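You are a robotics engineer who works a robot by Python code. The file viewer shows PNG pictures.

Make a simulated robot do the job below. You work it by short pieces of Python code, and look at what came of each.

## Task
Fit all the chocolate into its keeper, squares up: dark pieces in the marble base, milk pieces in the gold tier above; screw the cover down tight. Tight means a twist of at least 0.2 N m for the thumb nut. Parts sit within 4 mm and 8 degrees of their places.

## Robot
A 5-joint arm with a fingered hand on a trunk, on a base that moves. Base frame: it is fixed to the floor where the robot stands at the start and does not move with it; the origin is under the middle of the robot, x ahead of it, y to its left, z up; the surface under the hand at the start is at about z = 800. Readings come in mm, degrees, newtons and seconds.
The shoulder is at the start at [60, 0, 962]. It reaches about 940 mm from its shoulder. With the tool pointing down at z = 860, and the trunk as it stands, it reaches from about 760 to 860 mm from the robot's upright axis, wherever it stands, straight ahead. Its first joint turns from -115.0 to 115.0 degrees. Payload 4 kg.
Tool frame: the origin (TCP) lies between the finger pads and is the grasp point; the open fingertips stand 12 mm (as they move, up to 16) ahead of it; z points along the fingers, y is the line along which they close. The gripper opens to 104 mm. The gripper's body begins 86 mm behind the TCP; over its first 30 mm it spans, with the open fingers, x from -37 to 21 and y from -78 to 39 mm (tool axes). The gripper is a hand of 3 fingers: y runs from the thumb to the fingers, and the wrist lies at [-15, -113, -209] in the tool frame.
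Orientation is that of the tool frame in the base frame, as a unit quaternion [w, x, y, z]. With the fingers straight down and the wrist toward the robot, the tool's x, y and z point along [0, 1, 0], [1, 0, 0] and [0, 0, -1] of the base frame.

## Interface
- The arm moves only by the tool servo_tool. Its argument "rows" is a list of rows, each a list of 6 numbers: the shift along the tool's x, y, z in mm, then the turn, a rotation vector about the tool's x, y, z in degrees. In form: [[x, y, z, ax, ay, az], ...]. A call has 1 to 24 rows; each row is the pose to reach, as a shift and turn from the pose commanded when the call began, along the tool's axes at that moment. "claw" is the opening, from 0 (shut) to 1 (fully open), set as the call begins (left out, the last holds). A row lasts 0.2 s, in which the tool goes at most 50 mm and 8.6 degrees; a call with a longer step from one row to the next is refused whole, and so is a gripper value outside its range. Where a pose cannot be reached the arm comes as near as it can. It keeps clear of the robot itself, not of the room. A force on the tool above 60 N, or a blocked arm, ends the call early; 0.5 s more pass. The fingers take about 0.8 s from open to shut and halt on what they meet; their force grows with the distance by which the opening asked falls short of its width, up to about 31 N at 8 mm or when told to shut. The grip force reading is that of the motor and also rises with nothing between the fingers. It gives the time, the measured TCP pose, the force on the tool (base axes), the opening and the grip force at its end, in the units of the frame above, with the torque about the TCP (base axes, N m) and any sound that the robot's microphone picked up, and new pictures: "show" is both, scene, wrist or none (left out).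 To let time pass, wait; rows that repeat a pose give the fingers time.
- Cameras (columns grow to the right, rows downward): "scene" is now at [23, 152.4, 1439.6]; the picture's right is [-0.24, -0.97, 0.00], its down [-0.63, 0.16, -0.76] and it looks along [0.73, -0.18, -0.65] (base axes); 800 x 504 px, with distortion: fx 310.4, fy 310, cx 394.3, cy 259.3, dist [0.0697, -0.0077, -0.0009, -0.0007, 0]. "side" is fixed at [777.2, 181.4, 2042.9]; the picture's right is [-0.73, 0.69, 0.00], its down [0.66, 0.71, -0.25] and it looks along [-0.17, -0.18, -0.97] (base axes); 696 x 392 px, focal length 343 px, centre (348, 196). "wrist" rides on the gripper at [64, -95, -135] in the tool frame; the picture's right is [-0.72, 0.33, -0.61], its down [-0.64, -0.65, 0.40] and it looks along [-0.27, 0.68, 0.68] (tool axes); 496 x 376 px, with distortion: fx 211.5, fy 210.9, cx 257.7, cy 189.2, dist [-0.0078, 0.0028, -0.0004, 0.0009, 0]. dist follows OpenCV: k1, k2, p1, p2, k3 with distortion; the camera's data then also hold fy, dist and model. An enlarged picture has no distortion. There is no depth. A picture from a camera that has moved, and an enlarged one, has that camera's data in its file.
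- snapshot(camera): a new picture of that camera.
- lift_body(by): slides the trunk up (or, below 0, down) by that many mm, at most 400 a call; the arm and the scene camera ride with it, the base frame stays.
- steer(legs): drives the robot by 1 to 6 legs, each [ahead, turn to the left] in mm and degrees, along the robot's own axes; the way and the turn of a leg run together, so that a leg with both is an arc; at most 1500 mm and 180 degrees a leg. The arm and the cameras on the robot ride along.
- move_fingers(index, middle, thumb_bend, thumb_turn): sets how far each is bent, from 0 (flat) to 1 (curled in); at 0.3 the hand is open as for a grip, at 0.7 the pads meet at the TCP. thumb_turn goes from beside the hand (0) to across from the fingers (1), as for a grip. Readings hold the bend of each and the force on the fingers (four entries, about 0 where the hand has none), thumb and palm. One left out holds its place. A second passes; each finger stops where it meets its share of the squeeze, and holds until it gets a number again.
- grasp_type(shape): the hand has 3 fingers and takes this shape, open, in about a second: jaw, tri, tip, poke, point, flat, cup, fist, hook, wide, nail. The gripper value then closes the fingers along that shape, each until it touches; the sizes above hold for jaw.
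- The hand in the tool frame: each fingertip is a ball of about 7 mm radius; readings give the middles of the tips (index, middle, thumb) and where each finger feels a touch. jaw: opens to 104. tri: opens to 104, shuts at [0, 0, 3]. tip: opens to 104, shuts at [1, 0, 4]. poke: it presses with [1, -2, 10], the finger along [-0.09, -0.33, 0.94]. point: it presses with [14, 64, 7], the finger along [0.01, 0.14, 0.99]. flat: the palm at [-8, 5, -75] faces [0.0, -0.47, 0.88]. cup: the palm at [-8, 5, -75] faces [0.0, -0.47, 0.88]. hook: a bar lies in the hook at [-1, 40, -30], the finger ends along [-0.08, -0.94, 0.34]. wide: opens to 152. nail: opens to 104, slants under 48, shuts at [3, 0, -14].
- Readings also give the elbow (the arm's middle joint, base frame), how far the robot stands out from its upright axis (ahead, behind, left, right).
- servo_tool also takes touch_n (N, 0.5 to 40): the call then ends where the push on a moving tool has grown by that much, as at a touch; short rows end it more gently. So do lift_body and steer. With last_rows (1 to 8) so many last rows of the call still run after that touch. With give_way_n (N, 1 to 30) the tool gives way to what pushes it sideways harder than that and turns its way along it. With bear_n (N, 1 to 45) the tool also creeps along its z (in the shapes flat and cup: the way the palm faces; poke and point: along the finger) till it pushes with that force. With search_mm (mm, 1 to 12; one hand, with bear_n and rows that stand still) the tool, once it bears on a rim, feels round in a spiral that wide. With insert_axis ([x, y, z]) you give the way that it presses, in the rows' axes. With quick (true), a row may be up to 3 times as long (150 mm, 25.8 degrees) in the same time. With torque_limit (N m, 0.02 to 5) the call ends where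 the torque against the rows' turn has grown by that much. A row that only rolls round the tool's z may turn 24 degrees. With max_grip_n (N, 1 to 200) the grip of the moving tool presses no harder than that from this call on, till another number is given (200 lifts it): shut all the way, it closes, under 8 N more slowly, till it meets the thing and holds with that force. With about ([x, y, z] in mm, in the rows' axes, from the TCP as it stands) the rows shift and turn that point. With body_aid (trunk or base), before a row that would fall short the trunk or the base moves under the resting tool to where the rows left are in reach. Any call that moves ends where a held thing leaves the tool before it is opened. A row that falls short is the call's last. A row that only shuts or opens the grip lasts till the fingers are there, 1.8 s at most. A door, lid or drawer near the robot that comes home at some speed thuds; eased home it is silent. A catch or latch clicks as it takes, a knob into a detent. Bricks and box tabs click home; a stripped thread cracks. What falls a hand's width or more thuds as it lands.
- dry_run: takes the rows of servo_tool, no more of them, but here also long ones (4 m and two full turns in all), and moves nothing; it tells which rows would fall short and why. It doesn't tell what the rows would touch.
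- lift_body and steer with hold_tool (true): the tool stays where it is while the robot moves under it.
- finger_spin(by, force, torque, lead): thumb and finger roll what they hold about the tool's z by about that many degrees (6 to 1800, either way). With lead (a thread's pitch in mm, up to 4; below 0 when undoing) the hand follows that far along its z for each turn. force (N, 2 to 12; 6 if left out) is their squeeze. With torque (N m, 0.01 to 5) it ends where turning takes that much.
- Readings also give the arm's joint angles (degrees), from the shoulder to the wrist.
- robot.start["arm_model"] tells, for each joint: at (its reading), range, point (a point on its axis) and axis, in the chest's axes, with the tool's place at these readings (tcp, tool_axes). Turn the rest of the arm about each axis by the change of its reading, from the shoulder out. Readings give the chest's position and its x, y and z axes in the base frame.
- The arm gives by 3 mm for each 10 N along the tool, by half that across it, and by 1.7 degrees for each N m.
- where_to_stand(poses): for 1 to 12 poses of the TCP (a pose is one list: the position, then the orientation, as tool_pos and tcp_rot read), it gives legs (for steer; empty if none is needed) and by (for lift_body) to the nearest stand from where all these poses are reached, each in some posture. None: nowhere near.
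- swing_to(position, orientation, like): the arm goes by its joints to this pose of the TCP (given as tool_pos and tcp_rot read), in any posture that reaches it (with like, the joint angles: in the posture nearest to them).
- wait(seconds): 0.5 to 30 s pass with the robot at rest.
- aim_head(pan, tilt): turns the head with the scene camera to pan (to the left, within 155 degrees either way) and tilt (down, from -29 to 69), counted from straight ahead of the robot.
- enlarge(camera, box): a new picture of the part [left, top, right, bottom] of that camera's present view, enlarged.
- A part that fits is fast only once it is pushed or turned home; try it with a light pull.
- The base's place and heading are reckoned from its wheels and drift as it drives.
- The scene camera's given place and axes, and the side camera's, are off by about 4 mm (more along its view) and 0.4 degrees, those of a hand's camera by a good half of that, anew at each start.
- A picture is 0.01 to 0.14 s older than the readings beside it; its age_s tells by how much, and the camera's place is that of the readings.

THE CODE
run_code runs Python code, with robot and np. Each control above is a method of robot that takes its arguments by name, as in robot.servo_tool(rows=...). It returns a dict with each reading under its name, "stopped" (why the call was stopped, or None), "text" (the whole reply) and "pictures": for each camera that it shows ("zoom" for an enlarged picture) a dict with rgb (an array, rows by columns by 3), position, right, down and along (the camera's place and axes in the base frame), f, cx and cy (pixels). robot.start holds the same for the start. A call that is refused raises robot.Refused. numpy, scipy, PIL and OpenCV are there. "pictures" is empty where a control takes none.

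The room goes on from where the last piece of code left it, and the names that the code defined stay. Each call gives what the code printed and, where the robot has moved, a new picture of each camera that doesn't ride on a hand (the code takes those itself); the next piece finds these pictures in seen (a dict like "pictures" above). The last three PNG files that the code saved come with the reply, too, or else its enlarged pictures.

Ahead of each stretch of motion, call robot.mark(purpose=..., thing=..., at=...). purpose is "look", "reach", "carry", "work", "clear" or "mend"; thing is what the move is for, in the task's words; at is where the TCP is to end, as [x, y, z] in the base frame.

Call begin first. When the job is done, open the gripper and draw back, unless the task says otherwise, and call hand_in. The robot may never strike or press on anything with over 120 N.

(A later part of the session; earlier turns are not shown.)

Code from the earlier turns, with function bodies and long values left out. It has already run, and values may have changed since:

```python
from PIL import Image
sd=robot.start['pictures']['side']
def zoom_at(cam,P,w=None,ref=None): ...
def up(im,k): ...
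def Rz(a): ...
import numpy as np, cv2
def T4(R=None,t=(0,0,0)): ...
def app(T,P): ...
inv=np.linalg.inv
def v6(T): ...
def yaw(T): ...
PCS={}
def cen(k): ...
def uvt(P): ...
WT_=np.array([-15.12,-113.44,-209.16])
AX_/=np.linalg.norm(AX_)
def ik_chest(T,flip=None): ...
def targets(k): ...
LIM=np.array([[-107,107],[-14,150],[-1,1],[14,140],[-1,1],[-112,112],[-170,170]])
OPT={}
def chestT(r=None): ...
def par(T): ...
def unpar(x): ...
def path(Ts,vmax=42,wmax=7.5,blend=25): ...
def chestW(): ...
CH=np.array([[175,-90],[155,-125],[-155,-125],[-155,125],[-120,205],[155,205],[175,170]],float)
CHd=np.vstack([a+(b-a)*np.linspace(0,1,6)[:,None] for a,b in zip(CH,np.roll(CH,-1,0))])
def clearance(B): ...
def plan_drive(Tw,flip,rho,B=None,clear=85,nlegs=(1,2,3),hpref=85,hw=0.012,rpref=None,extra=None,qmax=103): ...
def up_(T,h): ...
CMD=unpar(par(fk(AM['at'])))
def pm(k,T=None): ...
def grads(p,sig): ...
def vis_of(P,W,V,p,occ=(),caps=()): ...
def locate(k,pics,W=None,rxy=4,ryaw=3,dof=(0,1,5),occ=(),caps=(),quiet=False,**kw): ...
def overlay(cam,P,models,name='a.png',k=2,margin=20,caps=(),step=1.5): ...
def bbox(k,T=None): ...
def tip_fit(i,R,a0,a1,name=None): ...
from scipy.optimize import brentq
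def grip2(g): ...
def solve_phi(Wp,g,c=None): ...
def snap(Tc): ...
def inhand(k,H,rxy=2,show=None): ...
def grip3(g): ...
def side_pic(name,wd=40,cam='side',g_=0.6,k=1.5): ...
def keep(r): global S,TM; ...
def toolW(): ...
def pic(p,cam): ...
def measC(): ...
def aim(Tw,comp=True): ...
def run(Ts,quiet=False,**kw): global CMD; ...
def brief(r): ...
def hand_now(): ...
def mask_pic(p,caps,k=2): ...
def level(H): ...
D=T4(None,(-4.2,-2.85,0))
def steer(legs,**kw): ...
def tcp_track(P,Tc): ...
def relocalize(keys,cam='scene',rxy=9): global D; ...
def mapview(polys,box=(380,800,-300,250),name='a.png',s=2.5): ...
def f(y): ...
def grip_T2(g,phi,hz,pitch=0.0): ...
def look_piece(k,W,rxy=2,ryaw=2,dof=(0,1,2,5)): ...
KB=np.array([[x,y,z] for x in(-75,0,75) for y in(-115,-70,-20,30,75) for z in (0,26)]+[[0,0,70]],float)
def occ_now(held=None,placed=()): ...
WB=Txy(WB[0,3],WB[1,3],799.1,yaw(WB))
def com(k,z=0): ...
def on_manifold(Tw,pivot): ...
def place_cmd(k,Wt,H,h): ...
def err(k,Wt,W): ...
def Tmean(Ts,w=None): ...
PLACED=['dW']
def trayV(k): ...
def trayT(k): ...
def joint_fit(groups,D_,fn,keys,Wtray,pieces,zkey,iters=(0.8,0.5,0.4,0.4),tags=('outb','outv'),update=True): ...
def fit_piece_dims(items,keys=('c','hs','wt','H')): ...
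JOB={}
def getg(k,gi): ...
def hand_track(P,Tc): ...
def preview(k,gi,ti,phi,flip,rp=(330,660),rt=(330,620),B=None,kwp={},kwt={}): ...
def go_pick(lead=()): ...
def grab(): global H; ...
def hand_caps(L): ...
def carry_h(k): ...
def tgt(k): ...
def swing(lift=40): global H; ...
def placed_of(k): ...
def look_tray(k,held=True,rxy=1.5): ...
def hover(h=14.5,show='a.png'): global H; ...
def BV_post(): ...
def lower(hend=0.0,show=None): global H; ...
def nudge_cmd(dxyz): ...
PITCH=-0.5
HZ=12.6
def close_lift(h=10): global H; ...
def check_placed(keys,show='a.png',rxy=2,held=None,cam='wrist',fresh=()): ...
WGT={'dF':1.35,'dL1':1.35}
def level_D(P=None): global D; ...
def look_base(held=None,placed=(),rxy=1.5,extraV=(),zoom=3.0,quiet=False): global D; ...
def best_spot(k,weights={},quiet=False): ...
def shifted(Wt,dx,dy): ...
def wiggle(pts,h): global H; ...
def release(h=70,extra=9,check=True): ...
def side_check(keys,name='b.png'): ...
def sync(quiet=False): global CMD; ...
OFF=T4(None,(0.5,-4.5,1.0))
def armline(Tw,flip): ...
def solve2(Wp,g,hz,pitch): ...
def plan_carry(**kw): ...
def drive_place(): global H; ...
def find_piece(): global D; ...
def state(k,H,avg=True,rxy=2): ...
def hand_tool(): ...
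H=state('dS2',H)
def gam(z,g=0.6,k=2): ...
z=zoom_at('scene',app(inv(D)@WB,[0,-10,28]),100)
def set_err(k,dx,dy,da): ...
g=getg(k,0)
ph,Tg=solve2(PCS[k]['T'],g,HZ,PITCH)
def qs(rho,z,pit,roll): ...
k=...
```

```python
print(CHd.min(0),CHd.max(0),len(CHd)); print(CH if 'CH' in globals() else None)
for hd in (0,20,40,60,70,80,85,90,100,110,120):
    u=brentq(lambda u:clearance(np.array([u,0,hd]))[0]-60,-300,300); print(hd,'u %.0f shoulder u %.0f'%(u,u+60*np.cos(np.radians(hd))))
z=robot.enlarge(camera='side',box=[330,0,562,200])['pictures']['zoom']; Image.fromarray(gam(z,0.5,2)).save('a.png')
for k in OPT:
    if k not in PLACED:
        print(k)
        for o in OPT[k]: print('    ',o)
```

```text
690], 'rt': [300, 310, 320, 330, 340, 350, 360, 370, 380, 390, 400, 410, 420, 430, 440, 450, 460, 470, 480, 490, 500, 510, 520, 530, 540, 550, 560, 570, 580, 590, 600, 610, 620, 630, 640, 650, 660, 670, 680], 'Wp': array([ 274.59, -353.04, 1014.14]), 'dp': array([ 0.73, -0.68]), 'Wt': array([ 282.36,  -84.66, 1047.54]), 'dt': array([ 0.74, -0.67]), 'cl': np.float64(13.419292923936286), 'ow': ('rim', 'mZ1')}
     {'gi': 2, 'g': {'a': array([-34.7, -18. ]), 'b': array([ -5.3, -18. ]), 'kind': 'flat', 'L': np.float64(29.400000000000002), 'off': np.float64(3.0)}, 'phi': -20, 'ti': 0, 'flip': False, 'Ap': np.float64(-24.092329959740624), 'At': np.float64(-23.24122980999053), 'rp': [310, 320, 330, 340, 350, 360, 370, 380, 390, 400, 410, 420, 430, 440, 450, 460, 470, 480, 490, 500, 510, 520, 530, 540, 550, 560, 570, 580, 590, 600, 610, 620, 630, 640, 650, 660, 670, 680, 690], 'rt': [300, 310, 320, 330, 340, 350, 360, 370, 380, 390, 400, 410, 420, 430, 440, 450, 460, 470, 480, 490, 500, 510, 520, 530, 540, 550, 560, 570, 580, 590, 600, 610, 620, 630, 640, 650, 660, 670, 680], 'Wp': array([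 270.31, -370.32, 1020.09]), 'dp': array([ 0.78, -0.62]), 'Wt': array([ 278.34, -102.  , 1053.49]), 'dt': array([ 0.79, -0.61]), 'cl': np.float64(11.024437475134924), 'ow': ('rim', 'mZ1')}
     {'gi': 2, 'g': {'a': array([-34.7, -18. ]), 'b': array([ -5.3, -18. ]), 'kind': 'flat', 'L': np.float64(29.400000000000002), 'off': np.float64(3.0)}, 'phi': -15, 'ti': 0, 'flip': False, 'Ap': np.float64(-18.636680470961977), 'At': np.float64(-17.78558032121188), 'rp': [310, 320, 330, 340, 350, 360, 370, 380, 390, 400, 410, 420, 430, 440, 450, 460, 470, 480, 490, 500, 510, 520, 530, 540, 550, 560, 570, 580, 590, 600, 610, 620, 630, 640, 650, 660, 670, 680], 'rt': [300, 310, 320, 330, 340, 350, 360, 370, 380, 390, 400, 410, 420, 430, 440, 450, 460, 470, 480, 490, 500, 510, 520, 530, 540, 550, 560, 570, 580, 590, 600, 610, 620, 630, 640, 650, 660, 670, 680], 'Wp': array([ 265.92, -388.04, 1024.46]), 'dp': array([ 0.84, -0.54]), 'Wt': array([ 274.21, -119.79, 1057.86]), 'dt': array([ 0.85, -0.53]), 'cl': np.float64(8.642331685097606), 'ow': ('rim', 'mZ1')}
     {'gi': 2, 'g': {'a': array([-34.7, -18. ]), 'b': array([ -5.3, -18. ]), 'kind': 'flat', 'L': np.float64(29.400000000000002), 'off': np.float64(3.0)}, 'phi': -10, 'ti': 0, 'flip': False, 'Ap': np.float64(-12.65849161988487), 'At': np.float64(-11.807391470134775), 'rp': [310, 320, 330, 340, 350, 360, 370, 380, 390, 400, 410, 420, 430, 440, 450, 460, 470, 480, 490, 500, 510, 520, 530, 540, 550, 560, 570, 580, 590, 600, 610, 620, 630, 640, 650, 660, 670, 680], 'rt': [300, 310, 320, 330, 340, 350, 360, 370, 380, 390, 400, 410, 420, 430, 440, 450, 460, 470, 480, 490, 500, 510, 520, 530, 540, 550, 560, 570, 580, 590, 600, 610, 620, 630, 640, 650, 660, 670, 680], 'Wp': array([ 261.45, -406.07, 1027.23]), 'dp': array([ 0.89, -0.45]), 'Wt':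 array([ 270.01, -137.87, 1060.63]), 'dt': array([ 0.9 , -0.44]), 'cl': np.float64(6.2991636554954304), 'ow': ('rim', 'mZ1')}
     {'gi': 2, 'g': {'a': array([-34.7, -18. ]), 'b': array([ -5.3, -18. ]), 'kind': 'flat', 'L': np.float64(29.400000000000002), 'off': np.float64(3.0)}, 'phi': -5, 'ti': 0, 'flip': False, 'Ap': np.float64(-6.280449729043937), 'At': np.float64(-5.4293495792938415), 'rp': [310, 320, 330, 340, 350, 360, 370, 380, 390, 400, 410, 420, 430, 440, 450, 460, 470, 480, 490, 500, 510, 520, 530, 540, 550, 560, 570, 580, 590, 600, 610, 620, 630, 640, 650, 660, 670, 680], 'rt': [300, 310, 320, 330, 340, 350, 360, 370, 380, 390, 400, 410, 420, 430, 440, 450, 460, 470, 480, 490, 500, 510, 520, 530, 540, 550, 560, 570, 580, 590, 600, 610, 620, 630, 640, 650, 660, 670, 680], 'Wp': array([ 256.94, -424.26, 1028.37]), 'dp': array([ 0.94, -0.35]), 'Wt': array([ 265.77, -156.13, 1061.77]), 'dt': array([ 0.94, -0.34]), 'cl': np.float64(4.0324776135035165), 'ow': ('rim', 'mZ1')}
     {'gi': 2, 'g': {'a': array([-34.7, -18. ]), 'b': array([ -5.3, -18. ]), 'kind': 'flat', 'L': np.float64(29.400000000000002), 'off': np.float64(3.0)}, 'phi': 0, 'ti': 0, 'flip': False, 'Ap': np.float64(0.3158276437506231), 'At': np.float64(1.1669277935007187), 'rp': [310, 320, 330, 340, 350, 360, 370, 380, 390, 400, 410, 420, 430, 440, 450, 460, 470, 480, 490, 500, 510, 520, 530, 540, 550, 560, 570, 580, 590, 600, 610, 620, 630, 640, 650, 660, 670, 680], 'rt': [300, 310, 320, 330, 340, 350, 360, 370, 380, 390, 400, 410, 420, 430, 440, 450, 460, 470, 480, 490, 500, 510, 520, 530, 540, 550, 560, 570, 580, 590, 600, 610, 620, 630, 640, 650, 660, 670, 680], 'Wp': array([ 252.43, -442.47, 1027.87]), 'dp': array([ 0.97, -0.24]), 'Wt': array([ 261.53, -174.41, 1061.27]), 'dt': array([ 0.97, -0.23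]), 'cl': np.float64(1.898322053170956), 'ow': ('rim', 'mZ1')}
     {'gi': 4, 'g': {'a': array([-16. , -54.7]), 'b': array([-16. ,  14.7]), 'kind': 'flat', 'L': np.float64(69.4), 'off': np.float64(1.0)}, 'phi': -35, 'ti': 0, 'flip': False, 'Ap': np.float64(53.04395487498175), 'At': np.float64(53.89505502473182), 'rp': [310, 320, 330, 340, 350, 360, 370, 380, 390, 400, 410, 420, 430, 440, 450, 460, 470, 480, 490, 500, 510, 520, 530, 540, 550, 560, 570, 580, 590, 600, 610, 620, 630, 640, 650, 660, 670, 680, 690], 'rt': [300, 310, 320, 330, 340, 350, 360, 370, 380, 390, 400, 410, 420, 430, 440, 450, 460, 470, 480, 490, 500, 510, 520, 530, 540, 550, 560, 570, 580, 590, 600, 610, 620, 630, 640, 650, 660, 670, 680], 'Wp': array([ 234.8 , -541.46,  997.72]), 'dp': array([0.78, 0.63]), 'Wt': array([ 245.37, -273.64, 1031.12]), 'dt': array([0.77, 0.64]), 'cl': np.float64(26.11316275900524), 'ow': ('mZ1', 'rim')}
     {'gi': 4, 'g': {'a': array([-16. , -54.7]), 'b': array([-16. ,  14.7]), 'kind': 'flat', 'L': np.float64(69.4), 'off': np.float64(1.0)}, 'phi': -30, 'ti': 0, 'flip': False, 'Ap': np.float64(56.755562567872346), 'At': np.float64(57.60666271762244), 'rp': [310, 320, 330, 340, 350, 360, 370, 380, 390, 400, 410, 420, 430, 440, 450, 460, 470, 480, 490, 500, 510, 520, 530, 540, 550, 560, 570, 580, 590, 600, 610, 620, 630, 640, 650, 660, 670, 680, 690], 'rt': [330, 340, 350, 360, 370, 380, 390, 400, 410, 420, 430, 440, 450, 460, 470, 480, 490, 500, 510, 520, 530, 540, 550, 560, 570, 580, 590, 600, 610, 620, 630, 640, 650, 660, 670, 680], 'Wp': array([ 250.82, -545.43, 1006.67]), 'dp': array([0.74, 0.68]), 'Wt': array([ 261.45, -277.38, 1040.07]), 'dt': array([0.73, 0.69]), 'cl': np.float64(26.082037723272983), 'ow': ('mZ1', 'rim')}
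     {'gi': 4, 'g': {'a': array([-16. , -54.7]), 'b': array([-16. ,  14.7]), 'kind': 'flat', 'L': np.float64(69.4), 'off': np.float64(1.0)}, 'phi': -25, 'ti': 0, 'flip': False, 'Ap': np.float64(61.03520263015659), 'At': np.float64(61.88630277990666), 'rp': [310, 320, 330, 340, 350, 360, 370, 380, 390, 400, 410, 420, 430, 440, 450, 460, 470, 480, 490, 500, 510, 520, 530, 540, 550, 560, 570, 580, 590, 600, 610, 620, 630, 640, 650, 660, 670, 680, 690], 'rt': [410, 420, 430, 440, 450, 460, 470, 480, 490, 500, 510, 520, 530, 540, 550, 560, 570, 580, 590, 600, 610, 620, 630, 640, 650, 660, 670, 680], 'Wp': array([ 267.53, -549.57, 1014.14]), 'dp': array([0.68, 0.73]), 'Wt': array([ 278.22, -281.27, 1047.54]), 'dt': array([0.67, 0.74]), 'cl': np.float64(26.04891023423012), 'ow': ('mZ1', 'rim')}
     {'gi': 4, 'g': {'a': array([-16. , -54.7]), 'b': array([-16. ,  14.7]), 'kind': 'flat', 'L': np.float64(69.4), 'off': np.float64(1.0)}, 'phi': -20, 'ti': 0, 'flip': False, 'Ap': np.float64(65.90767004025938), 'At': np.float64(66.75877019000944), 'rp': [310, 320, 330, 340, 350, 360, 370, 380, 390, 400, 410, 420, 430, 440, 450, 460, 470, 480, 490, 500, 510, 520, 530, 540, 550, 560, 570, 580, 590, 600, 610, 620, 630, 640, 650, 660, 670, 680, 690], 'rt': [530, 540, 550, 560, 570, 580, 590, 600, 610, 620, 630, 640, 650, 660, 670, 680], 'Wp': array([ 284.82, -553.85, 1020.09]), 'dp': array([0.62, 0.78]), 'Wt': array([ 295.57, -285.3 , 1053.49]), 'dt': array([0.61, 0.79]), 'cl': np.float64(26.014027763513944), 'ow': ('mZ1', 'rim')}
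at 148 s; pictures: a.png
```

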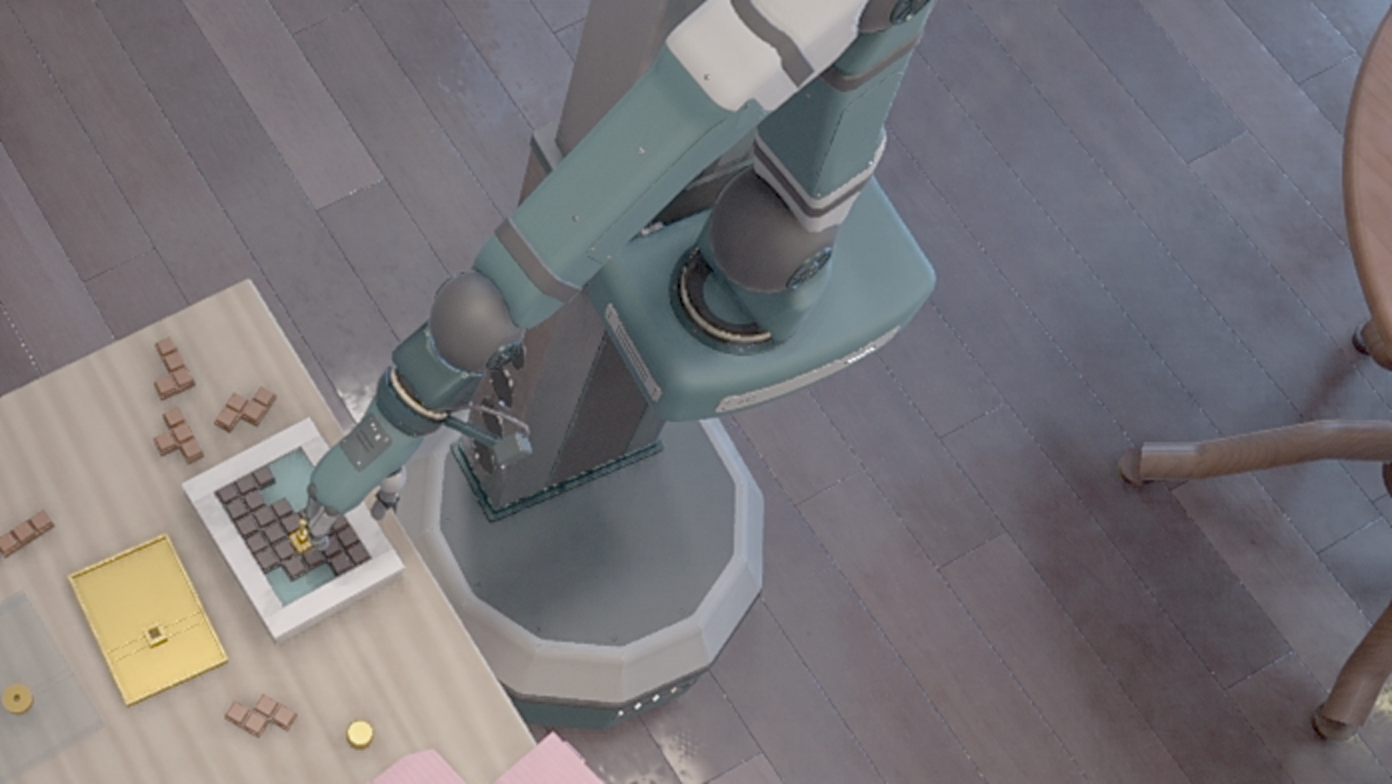

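```python
print(CHd.min(0),CHd.max(0),len(CHd)); print(CH if 'CH' in globals() and np.size(CH)<60 else None)
for hd in (0,20,40,60,70,80,85,90,100,110,120):
    u=brentq(lambda u:clearance(np.array([u,-100,hd]))[0]-60,-300,300); print(hd,'u %.0f shoulder u %.0f'%(u,u+60*np.cos(np.radians(hd))))
for k in OPT:
    if k not in PLACED:
        print(k); G={}
        for o in OPT[k]: G.setdefault((o['gi'],o['ti'],o['flip']),[]).append(o)
        for key_,L in G.items():
            g=L[0]['g']; print('   ',key_,g['kind'],'L%.0f off%.0f'%(g['L'],g['off']),L[0]['ow'],'phi',L[0]['phi'],L[-1]['phi'],'Ap %.0f..%.0f At %.0f..%.0f'%(L[0]['Ap'],L[-1]['Ap'],L[0]['At'],L[-1]['At']),'cl %.0f..%.0f'%(L[0]['cl'],L[-1]['cl']))
```

```text
[-155. -125.] [175. 205.] 42
[[ 175.  -90.]
 [ 155. -125.]
 [-155. -125.]
 [-155.  125.]
 [-120.  205.]
 [ 155.  205.]
 [ 175.  170.]]
0 u 110 shoulder u 170
20 u 90 shoulder u 146
40 u 86 shoulder u 132
60 u 99 shoulder u 129
70 u 115 shoulder u 135
80 u 118 shoulder u 128
85 u 118 shoulder u 123
90 u 118 shoulder u 118
100 u 118 shoulder u 108
110 u 115 shoulder u 94
120 u 99 shoulder u 69
dI
    (0, 0, False) flat L29 off0 ('rim', 'dF') phi -10 35 Ap -25..26 At -12..38 cl 18..33
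    (0, 1, True) flat L29 off0 ('dF', 'rim') phi -10 25 Ap -25..18 At -12..30 cl 31..3
dF
    (3, 0, True) flat L49 off2 ('dX', 'dI') phi 20 35 Ap -30..-17 At 26..38 cl 26..16
    (5, 0, True) corner L31 off6 ('dL2', 'dI') phi 35 35 Ap -35..-35 At 21..21 cl 26..26
dL1
    (0, 0, True) flat L69 off1 ('rim', 'dS2') phi -35 35 Ap -38..37 At -36..38 cl 11..26
mZ1
    (2, 0, False) flat L69 off0 ('mZ2', 'mL') phi -35 -15 Ap 23..41 At 54..72 cl 18..8
mZ2
    (0, 0, False) flat L29 off0 ('mS1', 'mZ1') phi -35 -10 Ap -26..-2 At 54..78 cl 16..5
mP
    (5, 0, True) flat L49 off0 ('rim', 'mZ2') phi 15 25 Ap -29..-18 At 20..30 cl 10..3
mI
    (0, 0, False) flat L69 off0 ('mS1', 'rim') phi -35 35 Ap -30..44 At -36..38 cl 36..68
    (0, 1, True) flat L69 off0 ('rim', 'mS1') phi -35 35 Ap -30..44 At -36..38 cl 68..26
    (2, 0, False) flat L29 off0 ('rim', 'mP') phi -35 -25 Ap 60..68 At 54..62 cl 37..38
mS1
    (0, 0, False) flat L49 off0 ('rim', 'mZ2') phi -35 -10 Ap -7..17 At 54..78 cl 34..29
    (3, 0, False) flat L49 off8 ('mZ2', 'mP') phi 0 35 Ap -60..-22 At 1..38 cl 50..51
    (3, 1, True) flat L49 off8 ('mI', 'rim') phi 10 35 Ap -47..-22 At 14..38 cl 55..30
    (5, 0, False) flat L49 off8 ('rim', 'mI') phi 0 35 Ap -60..-22 At 1..38 cl 64..64
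    (5, 1, True) flat L49 off8 ('mP', 'mZ2') phi 10 35 Ap -47..-22 At 14..38 cl 37..18
    (7, 0, False) corner L31 off0 ('mZ2', 'mI') phi 15 35 Ap -58..-40 At 2..21 cl 61..61
    (7, 1, True) corner L31 off0 ('mI', 'mZ2') phi 15 35 Ap -58..-40 At 2..21 cl 42..28
mS2
    (0, 0, False) flat L49 off8 ('mP', 'mT') phi -35 -10 Ap -7..17 At 54..78 cl 17..27
    (2, 0, False) flat L49 off8 ('mP', 'mT') phi -35 -10 Ap -7..17 At 54..78 cl 3..14
    (7, 0, False) corner L31 off0 ('mP', 'mT') phi -35 -25 Ap 11..19 At 72..80 cl 7..10
mT
    (2, 0, False) flat L69 off1 ('mL', 'rim') phi -35 -20 Ap 53..66 At -36..-23 cl 26..26
    (3, 0, True) flat L69 off1 ('rim', 'mL') phi 20 35 Ap -65..-53 At 26..38 cl 26..26
mL
    (0, 0, False) flat L49 off11 ('rim', 'mT') phi -35 15 Ap -37..19 At -36..20 cl 23..3
    (2, 0, False) flat L29 off3 ('rim', 'mZ1') phi -35 0 Ap -37..0 At -36..1 cl 18..2
    (4, 0, False) flat L69 off1 ('mZ1', 'rim') phi -35 -20 Ap 53..66 At 54..67 cl 26..26
at 148 s; pictures: none, as the robot has not moved
```

```python
def here(k,gi,ti,flip,rt=(330,620),kwt=dict(nlegs=(1,),clear=75),h=70):
    g=getg(k,gi); ph,Tg=solve2(PCS[k]['T'],g,HZ,PITCH); Tpre=snap(aim(up_(Tg,h)))
    JOB.pop('Wt',None); JOB.update(k=k,g=g,ti=ti,phi=ph,flip=flip,pick=dict(legs=[]),Tpre=Tpre,rt=rt,kwt=kwt); print('phi',ph,par(Tpre),ik_chest(Tpre)[0])
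here('dL1',0,0,True,rt=(330,684))
go_pick(lead=[])
```

```text
phi 12.443720098101847 [773.72 -67.64 -75.31 141.11  20.61] [69.61 53.12  0.   50.73  0.   37.26 20.61]
  t 150.2 stop None F [0.1, -0.3, -0.6] w 69.7 grip 0.1 ff [0.1, 0.1, 0.0, 0.1, 0.1, 0.1] q [69.6, 52.9, 0.0, 51.8, 0.0, 36.2, 19.7] touch None
   track err (world) [ 2.81 -2.56 -2.53] [-0.19 -0.35 -0.73]
   dL1 moved [-0.69 -0.49 -1.08] rot [ 0.    0.   -0.17] q 1.82 inl 0.72 n 371
   dL1 moved [-0.05 -0.04  0.03] rot [0.  0.  0.1] q 0.00 inl 0.75 n 376
   phi 12.8 [69.78 56.64  0.   56.08  0.   28.19 21.08]
at 150 s; pictures: scene, side, a.png
```

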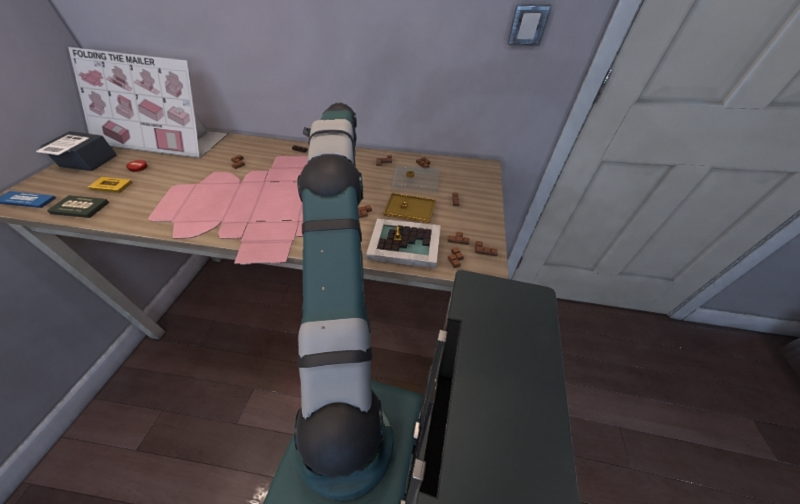

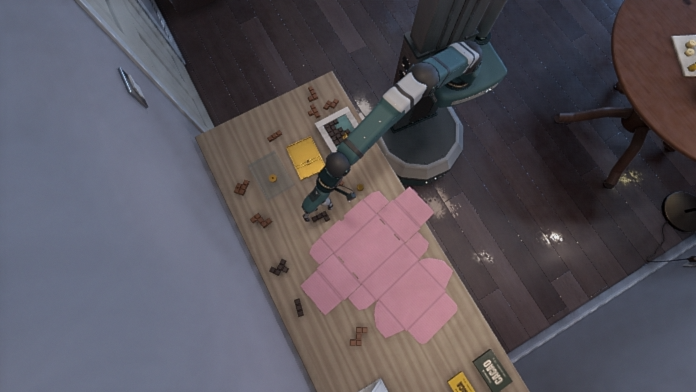

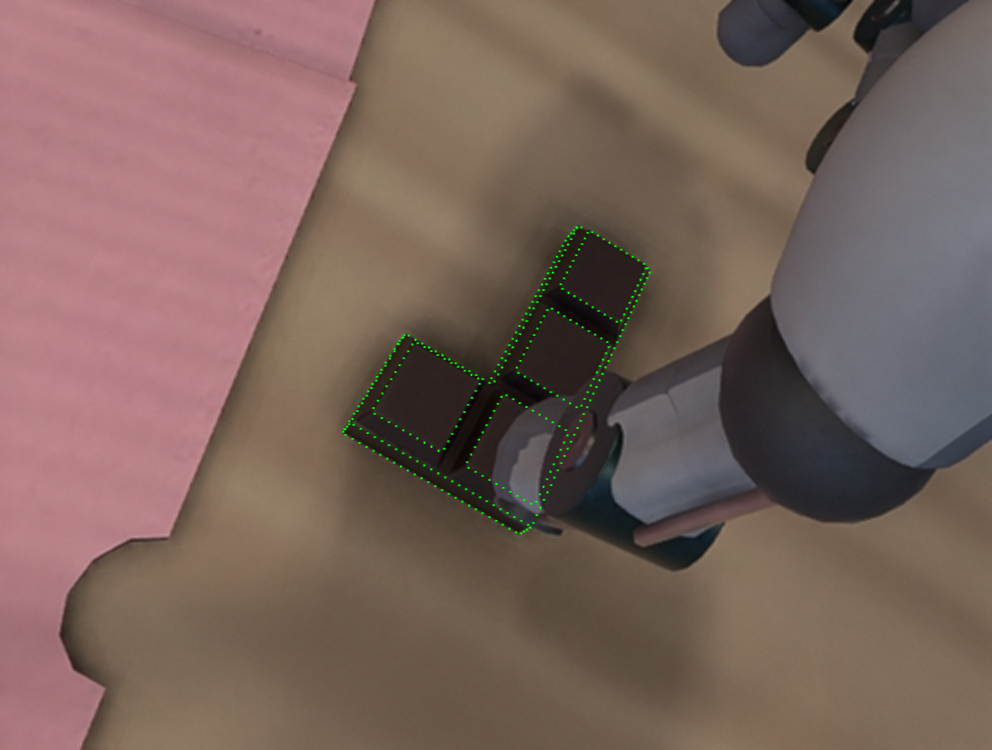

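```python
grab(); close_lift()
```

```text
t 151.6 stop None F [0.2, -0.5, 0.9] w 69.7 grip 0.1 ff [0.0, 0.1, 0.0, 0.1, 0.6, 0.1] q [69.8, 56.7, 0.0, 56.5, 0.0, 27.6, 20.3] touch [None, None, [-4.9, -47.3, 11.3]]
   track err (world) [ 3.88 -3.02 -1.83] [-0.16 -0.38 -0.65]
   dL1 moved [ 0.68 -0.34  0.11] rot [0.   0.   0.08] q 1.83 inl 0.88 n 376
   tcp in piece [-20.22   3.08  13.02] want [-20.68   3.    12.6 ]
  t 152.9 stop None F [0.04, -0.07, 0.43] w 56.1 grip 3.1 ff [2.2, 0.0, 0.1, 0.0, 2.8, 0.0] q [69.8, 56.7, 0.0, 56.4, 0.0, 27.7, 20.3] touch [[0.2, 28.9, 3.9], None, [-1.1, -32.4, 5.7]]
   track err (world) [ 3.85 -2.78 -1.56] [-0.11 -0.38 -0.63]
   t 152.9 com in tool [ 0.22 -4.56  6.5 ] rot [-0.03 -0.1  -0.12] z 800.9 inl 0.91/540 w 56.1 F 3.1 2.2 2.8
   t 153.8 com in tool [ 0.08 -4.45  6.81] rot [-0.32 -0.71 -0.08] z 809.2 inl 0.87/534 w 55.9 F 1.7 2.1 2.0
   tcp over piece bottom 13.6 [[0.2, 28.5, 4.1], None, [-0.2, -29.9, 5.0]]
at 154 s; pictures: scene, side, a.png
```

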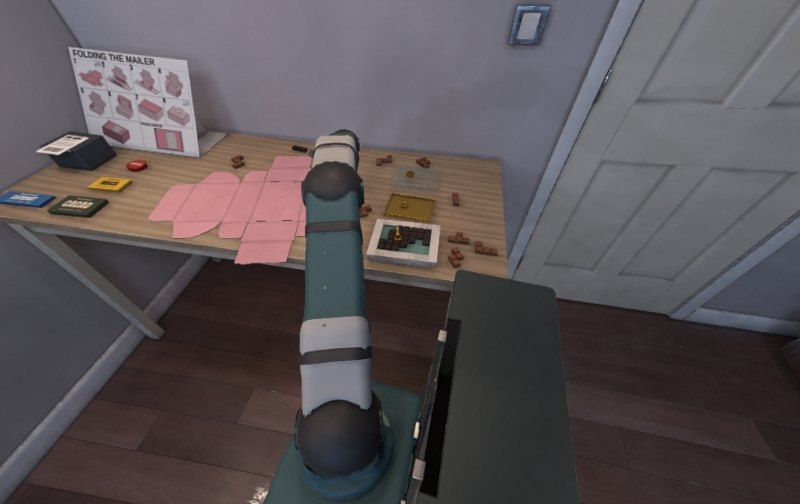

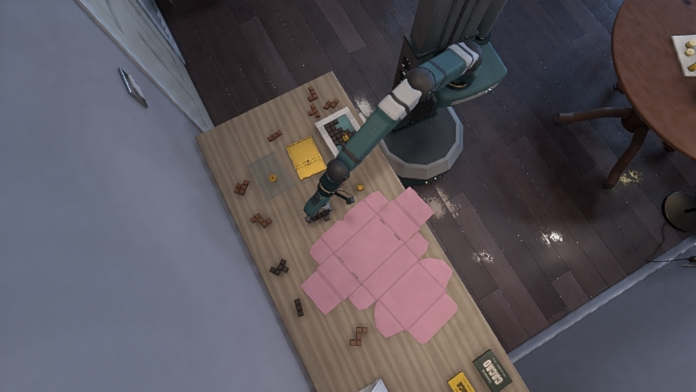

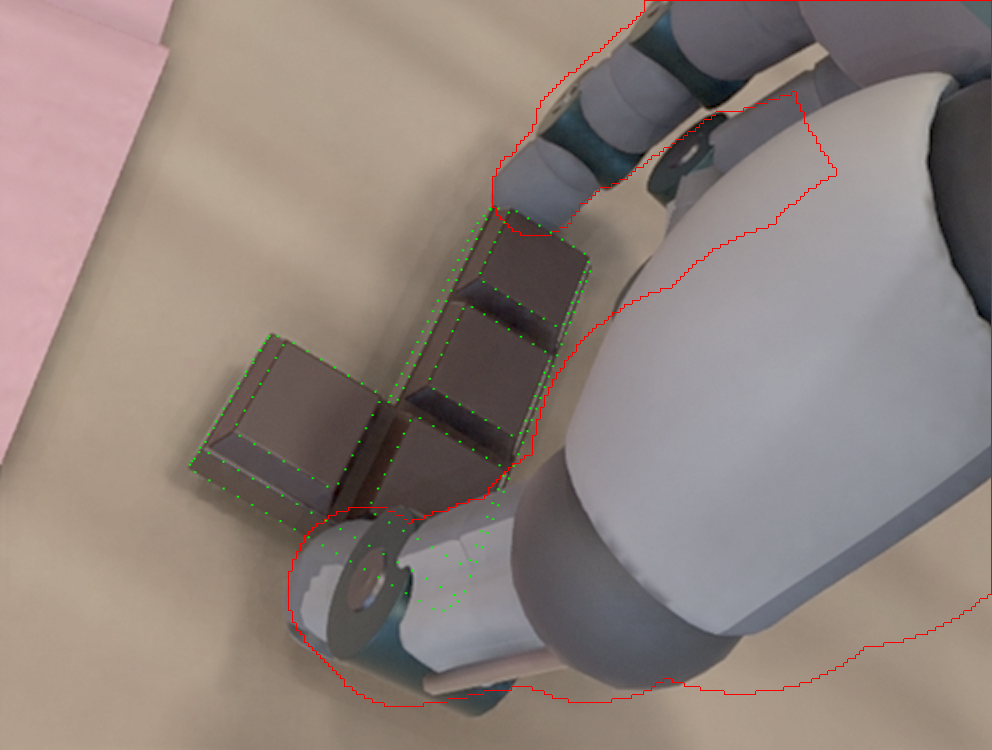

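```python
k='dL1'; Tpl=tgt(k)@inv(H)
for rmax in (690,680,670,660):
    b=plan_drive(Tpl,True,(330,rmax),nlegs=(1,),clear=75,hpref=80,hw=0.004)
    for lift in (120,150,180):
        C=up_(b['C'],lift); print('    lift',lift,[None if q is None else q.round(0)[[0,1,3,5,6]].tolist() for q in (ik_chest(snap(inv(C)@up_(Tpl,h)@OFF))[0] for h in (10,50))],par(inv(C)@Tpl))
print(v6(OFF))
```

```text
legs [[-104.9, -1.29]] end [ -77. -281.   84.] rho 689 q1 66 az 18.1 clear 163 cost 1.6
    lift 120 [[66.0, 79.0, 29.0, 111.0, -159.0], [66.0, 75.0, 30.0, 114.0, -159.0]] [ 560.64  -68.39 -250.56  218.56 -158.59]
    lift 150 [[66.0, 83.0, 26.0, 110.0, -159.0], [66.0, 77.0, 29.0, 112.0, -159.0]] [ 560.64  -68.39 -280.56  218.56 -158.59]
    lift 180 [[66.0, 89.0, 19.0, 111.0, -159.0], [66.0, 81.0, 27.0, 110.0, -159.0]] [ 560.64  -68.39 -310.56  218.56 -158.59]
legs [[-90.6, -50.66]] end [-111. -253.   35.] rho 680 q1 16 az 18.1 clear 175 cost 3.8
    lift 120 [[16.0, 74.0, 37.0, 107.0, -159.0], [16.0, 70.0, 38.0, 110.0, -159.0]] [ 551.19  -19.06 -250.56  218.56 -158.59]
    lift 150 [[16.0, 78.0, 36.0, 105.0, -159.0], [16.0, 73.0, 38.0, 108.0, -159.0]] [ 551.19  -19.06 -280.56  218.56 -158.59]
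    lift 180 [[16.0, 82.0, 32.0, 104.0, -159.0], [16.0, 77.0, 36.0, 106.0, -159.0]] [ 551.19  -19.06 -310.56  218.56 -158.59]
legs [[-69.9, -77.24]] end [-111. -224.    8.] rho 670 q1 -10 az 18.1 clear 177 cost 5.9
    lift 120 [[-10.0, 71.0, 44.0, 104.0, -159.0], [-10.0, 67.0, 45.0, 107.0, -159.0]] [ 541.2     7.47 -250.56  218.56 -158.59]
    lift 150 [[-10.0, 74.0, 43.0, 102.0, -159.0], [-10.0, 70.0, 44.0, 104.0, -159.0]] [ 541.2     7.47 -280.56  218.56 -158.59]
    lift 180 [[-10.0, 78.0, 40.0, 100.0, -159.0], [-10.0, 73.0, 43.0, 102.0, -159.0]] [ 541.2     7.47 -310.56  218.56 -158.59]
legs [[-50.8, -91.64]] end [-102. -206.   -6.] rho 660 q1 -25 az 18.1 clear 177 cost 7.3
    lift 120 [[-25.0, 68.0, 50.0, 101.0, -159.0], [-25.0, 64.0, 50.0, 104.0, -159.0]] [ 531.22   21.82 -250.56  218.56 -158.58]
    lift 150 [[-25.0, 71.0, 48.0, 99.0, -159.0], [-25.0, 67.0, 50.0, 102.0, -159.0]] [ 531.22   21.82 -280.56  218.56 -158.58]
    lift 180 [[-25.0, 75.0, 46.0, 97.0, -159.0], [-25.0, 70.0, 49.0, 99.0, -159.0]] [ 531.22   21.82 -310.56  218.56 -158.58]
[ 0.5 -4.5  1.   0.   0.   0. ]
at 154 s; pictures: none, as the robot has not moved
```

```python
r=keep(robot.lift_body(by=150)); brief(r); print(r['chest position'] if 'chest position' in r else chestT()[:3,3]); sync(); H=state(k,H)
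JOB['rt']=(330,692); JOB['kwt']=dict(nlegs=(1,),clear=75,hpref=84,hw=0.004)
Tpl=tgt(k)@inv(H); b=plan_drive(Tpl,True,(330,692),**JOB['kwt']); JOB['place']=b
Tpre=snap(inv(b['C'])@up_(Tpl,50)@OFF); JOB['Tpre2']=Tpre
Ts=path([CMD,Tpre],vmax=36,wmax=8.0); print(len(Ts))
for T in Ts[::2]:
    Tw=b['C']@T; print(uvt(Tw[:3,3]).round(0),round(Tw[2,3]),Tw[:3,2].round(2),ik_chest(T)[0].round(0))
```

```text
t 156.2 stop None F [-0.6, 0.4, -0.1] w 56.3 grip 1.5 ff [1.8, 0.0, 0.1, 0.0, 1.7, 0.1] q [69.8, 56.0, 0.0, 56.1, 0.0, 28.6, 20.3] touch [[0.9, 29.7, 3.7], None, [0.2, -29.9, 4.6]]
[-103.2, -151.8, 1111.5]
   sync [-1.52  0.24  1.83 -0.23 -0.24 -0.45] rms 0.26 mis 0.03 track [-1.87  4.84 -0.09  0.1  -0.15 -0.17] tips [  0.   35.1   4.   -9.1  -4.  -51.1   0.1 -36.1   2.9]
   t 156.2 com in tool [ 0.04 -4.37  6.82] rot [ 0.03  0.07 -0.05] z 959.4 inl 0.89/533 w 56.3 F 1.5 1.8 1.7
legs [[-105.3, -0.35]] end [ -76. -281.   85.] rho 690 q1 67 az 18.1 clear 162 cost 1.6
27
[665.   3.] 971 [ 0.04  0.18 -0.98] [70. 56.  0. 55.  0. 30. 18.]
[651.  -3.] 964 [-0.08  0.04 -1.  ] [69. 58.  0. 50.  0. 39.  4.]
[636.  -9.] 957 [-0.17 -0.11 -0.98] [ 69.  61.   0.  44.   0.  48. -10.]
[621. -16.] 950 [-0.23 -0.25 -0.94] [ 68.  64.   0.  38.   0.  57. -23.]
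[606. -22.] 943 [-0.25 -0.38 -0.89] [ 68.  68.   0.  32.   0.  66. -37.]
[591. -28.] 936 [-0.23 -0.48 -0.84] [ 67.  71.   0.  27.   0.  74. -51.]
[576. -34.] 929 [-0.18 -0.56 -0.81] [ 66.  74.   0.  23.   0.  81. -65.]
[561. -40.] 921 [-0.12 -0.6  -0.79] [ 66.  76.   0.  21.   0.  87. -79.]
[546. -45.] 914 [-0.06 -0.61 -0.79] [ 66.  76.   0.  23.   0.  92. -93.]
[531. -51.] 907 [-0.   -0.58 -0.82] [  66.   75.    0.   25.    0.   96. -107.]
[515. -57.] 900 [ 0.03 -0.51 -0.86] [  66.   75.    0.   27.    0.  100. -121.]
[499. -63.] 892 [ 0.03 -0.42 -0.91] [  66.   76.    0.   29.    0.  104. -136.]
[483. -69.] 885 [-0.01 -0.3  -0.96] [  66.   77.    0.   29.    0.  109. -151.]
[474. -72.] 880 [-0.05 -0.22 -0.97] [  67.   78.    0.   29.    0.  112. -159.]
at 156 s; pictures: scene, side, 1026_zoom.png, 1027_zoom.png, 1028_zoom.png
```

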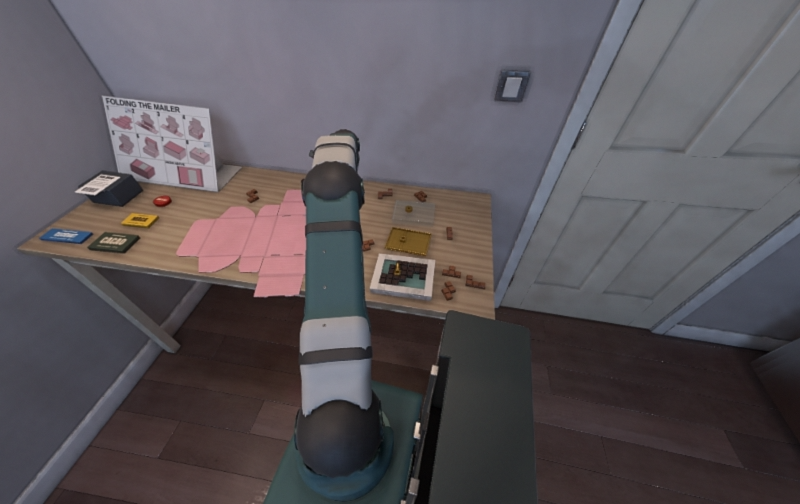

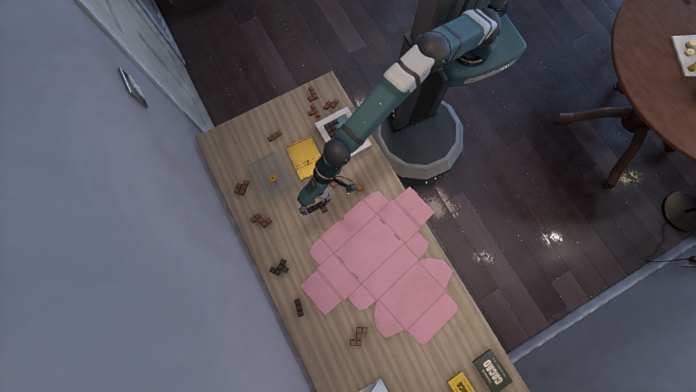

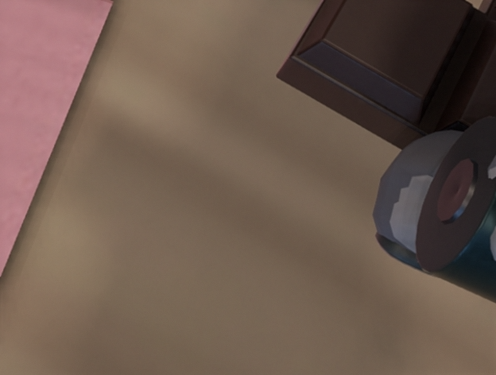

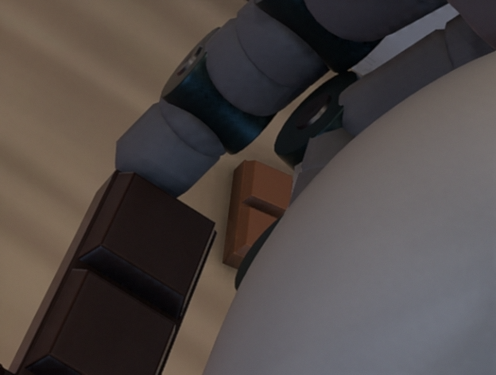

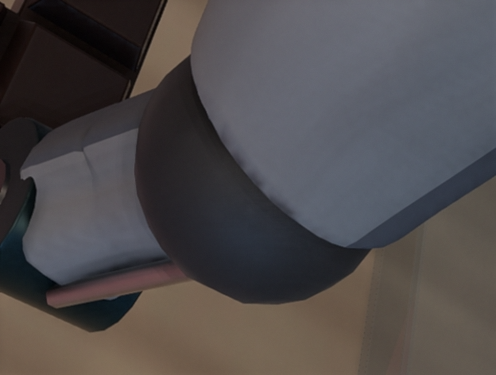

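```python
def dry(Ts):
    idx=np.unique(np.linspace(0,len(Ts)-1,min(24,len(Ts))).round().astype(int)); rows=[[round(float(a),3) for a in v6(inv(CMD)@Ts[i])] for i in idx]
    t=robot.dry_run(rows=rows)['text']; print(t[:900])
xm=(par(CMD)+par(Tpre))/2; xm[0]-=16; xm[2]+=5
Ts=path([CMD,unpar(xm),Tpre],vmax=36,wmax=8.0,blend=120); print(len(Ts),min(ik_chest(T)[0][3] for T in Ts))
dry(Ts+[snap(up_(Tpre,-40))])
```

```text
27 28.738139077823394
would fall short: row 22 (row 22: the arm is stretched; short by 15.0 mm and 349.0 degrees; another posture of the arm reaches the last pose; with body_aid the robot looks for a place from which the rows are in reach)
fingertips at the last pose, as now bent (base frame): [[447.0, -75.0, 836.0], [490.0, -62.0, 888.0], [517.0, -90.0, 838.0]]
at 156 s; pictures: scene, side
```

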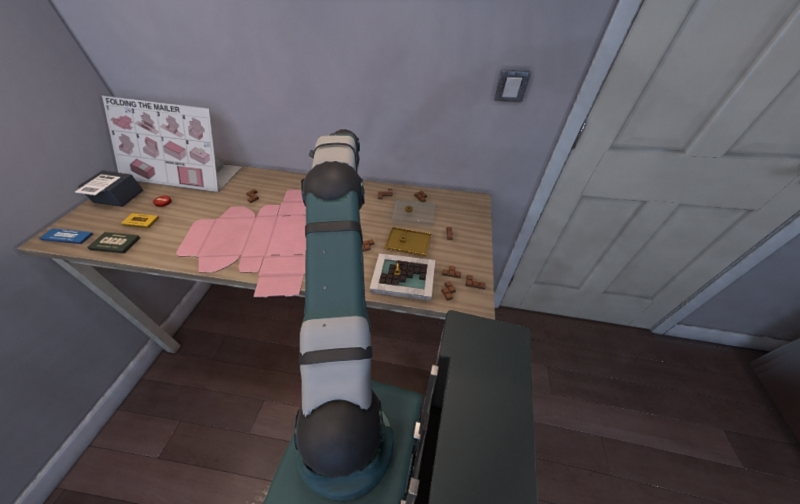

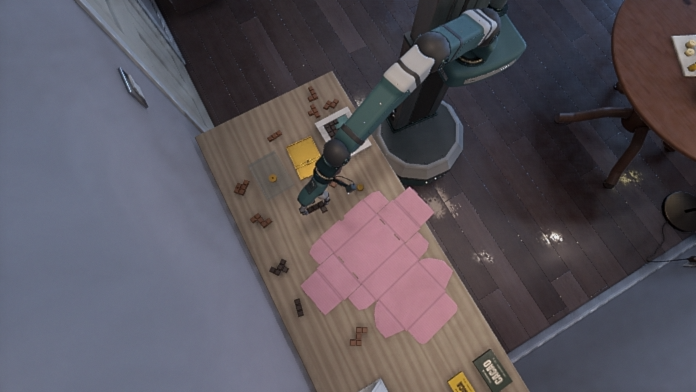

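```python
def rows_of(Ts):
    out=[]; pv=np.zeros(3)
    for T in Ts:
        v=v6(inv(CMD)@T); n=np.linalg.norm(v[3:])
        if n>90:
            alt=v[3:]*(1-360/n)
            if np.linalg.norm(alt-pv)<np.linalg.norm(v[3:]-pv): v[3:]=alt
        pv=v[3:].copy(); out.append([round(float(a),3) for a in v])
    return out
def dry(Ts):
    idx=np.unique(np.linspace(0,len(Ts)-1,min(24,len(Ts))).round().astype(int)); t=robot.dry_run(rows=rows_of([Ts[i] for i in idx]))['text']; print(t[:900])
def run(Ts,quiet=False,**kw):
    global CMD
    for T in Ts:
        q,_=ik_chest(T); assert q is not None and abs(q[0])<111 and -17<q[1]<154 and 3<q[3]<146 and abs(q[5])<114.5 and abs(q[6])<171.5,q
    n=int(np.ceil(len(Ts)/24)); m=int(np.ceil(len(Ts)/n))
    for i in range(0,len(Ts),m):
        ch=Ts[i:i+m]; r=keep(robot.servo_tool(rows=rows_of(ch),**kw))
        if r['stopped']:
            CMD=measC(); break
        CMD=ch[-1]
    if not quiet:
        brief(r); print('   track err (world)',(chestW()[:3,:3]@(measC()[:3,3]-CMD[:3,3])),v6(inv(CMD)@measC())[3:])
    return r
dry(Ts+[snap(up_(Tpre,-40))])
Ts2=path([CMD,unpar(xm),Tpre],vmax=36,wmax=8.5,blend=120); print(len(Ts2)); R_=np.array(rows_of(Ts2)); print(np.linalg.norm(np.diff(np.vstack([np.zeros(6),R_])[:,3:],axis=0),axis=1).round(1))
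```

```text
every row is in reach
fingertips at the last pose, as now bent (base frame): [[447.0, -75.0, 836.0], [490.0, -62.0, 888.0], [517.0, -90.0, 838.0]]
25
[ 3.4  7.6  8.5  8.5  8.5  8.5  8.5  8.5  8.5  8.5  8.5  8.5  8.6  8.6  8.7  8.8  8.9  9.   9.2  9.5  9.8 10.1 10.6  8.8  3.4]
at 156 s; pictures: scene, side
```

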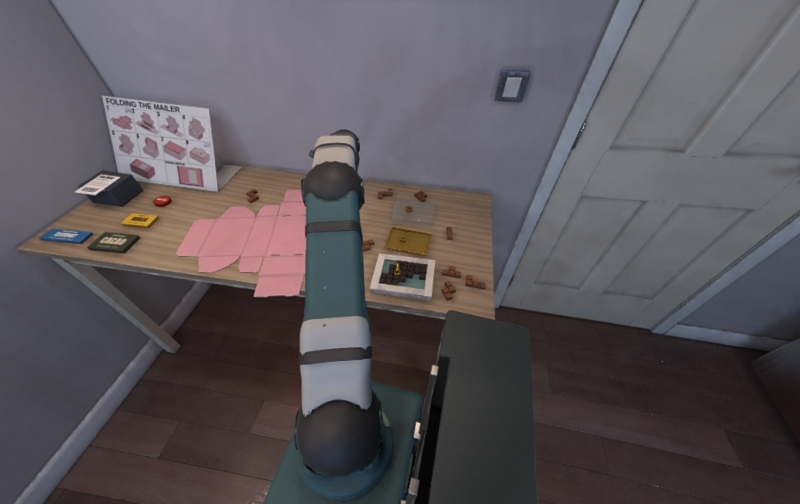

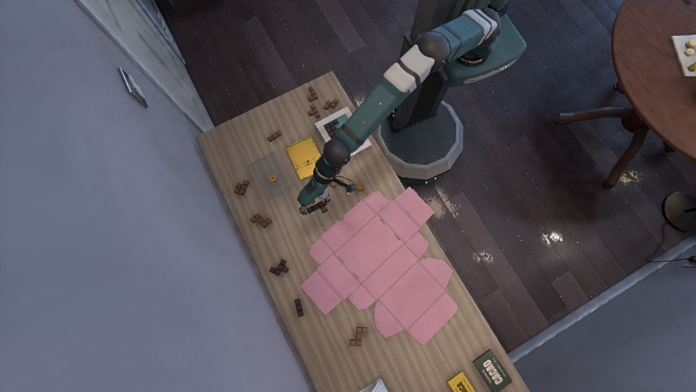

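```python
def flip_carry(pull=16):
    global H
    k=JOB['k']; Tpre=JOB['Tpre2']; xm=(par(CMD)+par(Tpre))/2; xm[0]-=pull; xm[2]+=5; Tm=unpar(xm)
    r=run(path([CMD,Tm],vmax=36,wmax=8.0),quiet=True); assert not r['stopped']
    if JOB['place']['legs']: r=steer(JOB['place']['legs']); assert not r['stopped']
    r=run(path([CMD,Tpre],vmax=36,wmax=8.0)); assert not r['stopped']
    H=state(k,H); look_tray(k,rxy=8)
flip_carry()
check_placed(['dS1','dS2'],show=None,rxy=0,held=(k,H))
JOB['Wt']=best_spot(k,WGT); print('   lean needed %.2f'%place_cmd(k,JOB['Wt'],H,14)[1],'err',err(k,JOB['Wt'],toolW()@H),ik_chest(place_cmd(k,JOB['Wt'],H,12)[0])[0])
overlay('wrist',app(WB,KB),[(*pm(kk,PCS[kk]['T']),(0,255,0)) for kk in placed_of(k)]+[(*pm(k,toolW()@H),(255,255,0))],'a.png',k=3,margin=5,step=2);
```

```text
t 161.0 stop None F [-0.1, 0.7, -0.2] w 56.2 grip 2.8 ff [1.8, 0.0, 0.1, 0.1, 1.5, 0.0] q [66.2, 65.4, 0.0, 39.0, 0.0, 75.1, -69.0] touch [[0.1, 29.4, 5.1], None, [0.0, -29.6, 5.6]]
   base [ -75.34 -282.59   84.79] track [ 1.09  1.89 -1.48]
  t 164.3 stop stopped in row 14: the held thing left the tool; the commanded pose is now the measured one F [0.3, 0.2, -0.2] w 42.1 grip 0.0 ff [0.0, 0.1, 0.0, 0.0, 0.1, 0.1] q [66.8, 76.9, 0.0, 30.3, 0.0, 110.8, -157.5] touch None
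   track err (world) [0. 0. 0.] [-0. -0.  0.]
Traceback (most recent call last):
  File "code98", line 8, in <module>
    flip_carry()
    ~~~~~~~~~~^^
  File "code98", line 6, in flip_carry
    r=run(path([CMD,Tpre],vmax=36,wmax=8.0)); assert not r['stopped']
                                                     ^^^^^^^^^^^^^^^^
AssertionError
at 164 s; pictures: scene, side
```

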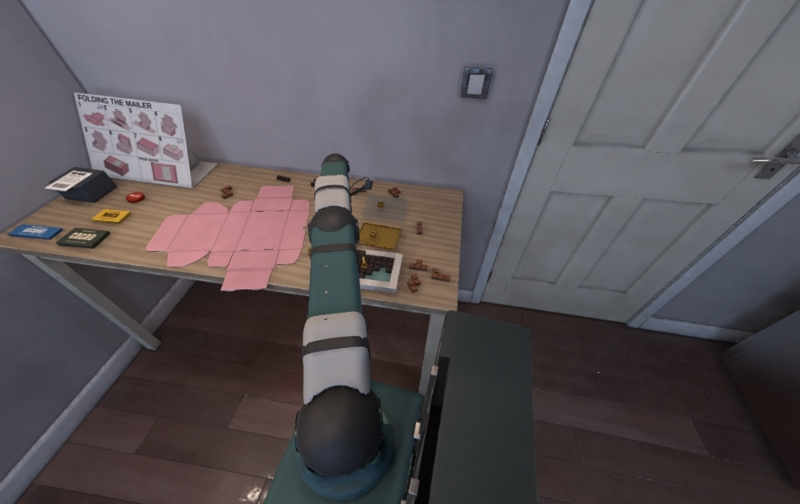

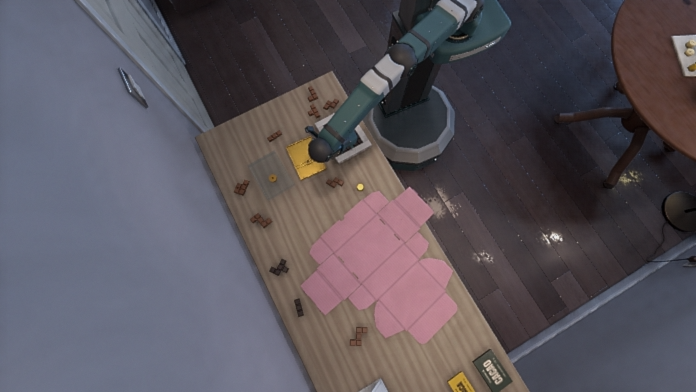

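```python
print(S['text'])
w=robot.snapshot(camera='wrist')['pictures']['wrist']; Image.fromarray(gam(w,0.7,2.5)).save('a.png')
z=zoom_at('side',app(WB,[20,10,25]),116,sd); Image.fromarray(gam(z,0.6,1.6)).save('b.png')
z=zoom_at('scene',app(inv(D)@WB,[0,0,28]),134); Image.fromarray(gam(z,0.6,1.5)).save('c.png')
```

```text
time_s: 164.3
tool_pos: [448.7, -185.9, 881.6]
tcp_rot: [-0.087, -0.61, 0.784, -0.082]
force: [0.3, 0.2, -0.2]
torque: [0.01, 0.01, 0.02]
width: 42.1
finger_force: 0.0
shape: tip
bend: [0.55, 0.93, 0.52, 1.0]
finger forces: [0.0, 0.1, 0.0, 0.0, 0.1, 0.1]
fingertips: [[0.3, 26.2, 3.7], [-8.5, -4.9, -46.6], [-0.8, -28.6, 2.5]]
joint angles: [66.8, 76.9, 0.0, 30.3, 0.0, 110.8, -157.5]
elbow: [221.4, -172.7, 1152.4]
joints allow a turn about the tool's z of: [0.0, 0.0]
trunk travel left (down, up): [-625.0, 365.0]
robot x, y, heading: [-138.3, -252.3, 70.6]
stands out: [388.0, 286.0, 326.0, 698.0]
chest position: [-136.4, -251.0, 1112.2]
chest axes: [[0.3339, 0.9426, 0.0], [-0.9426, 0.3339, 0.0001], [0.0001, 0.0, 1.0]]
head pan, tilt: [-74.9, 47.9]
stopped in row 14: the held thing left the tool; the commanded pose is now the measured one
at 166 s; pictures: a.png, b.png, c.png
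```

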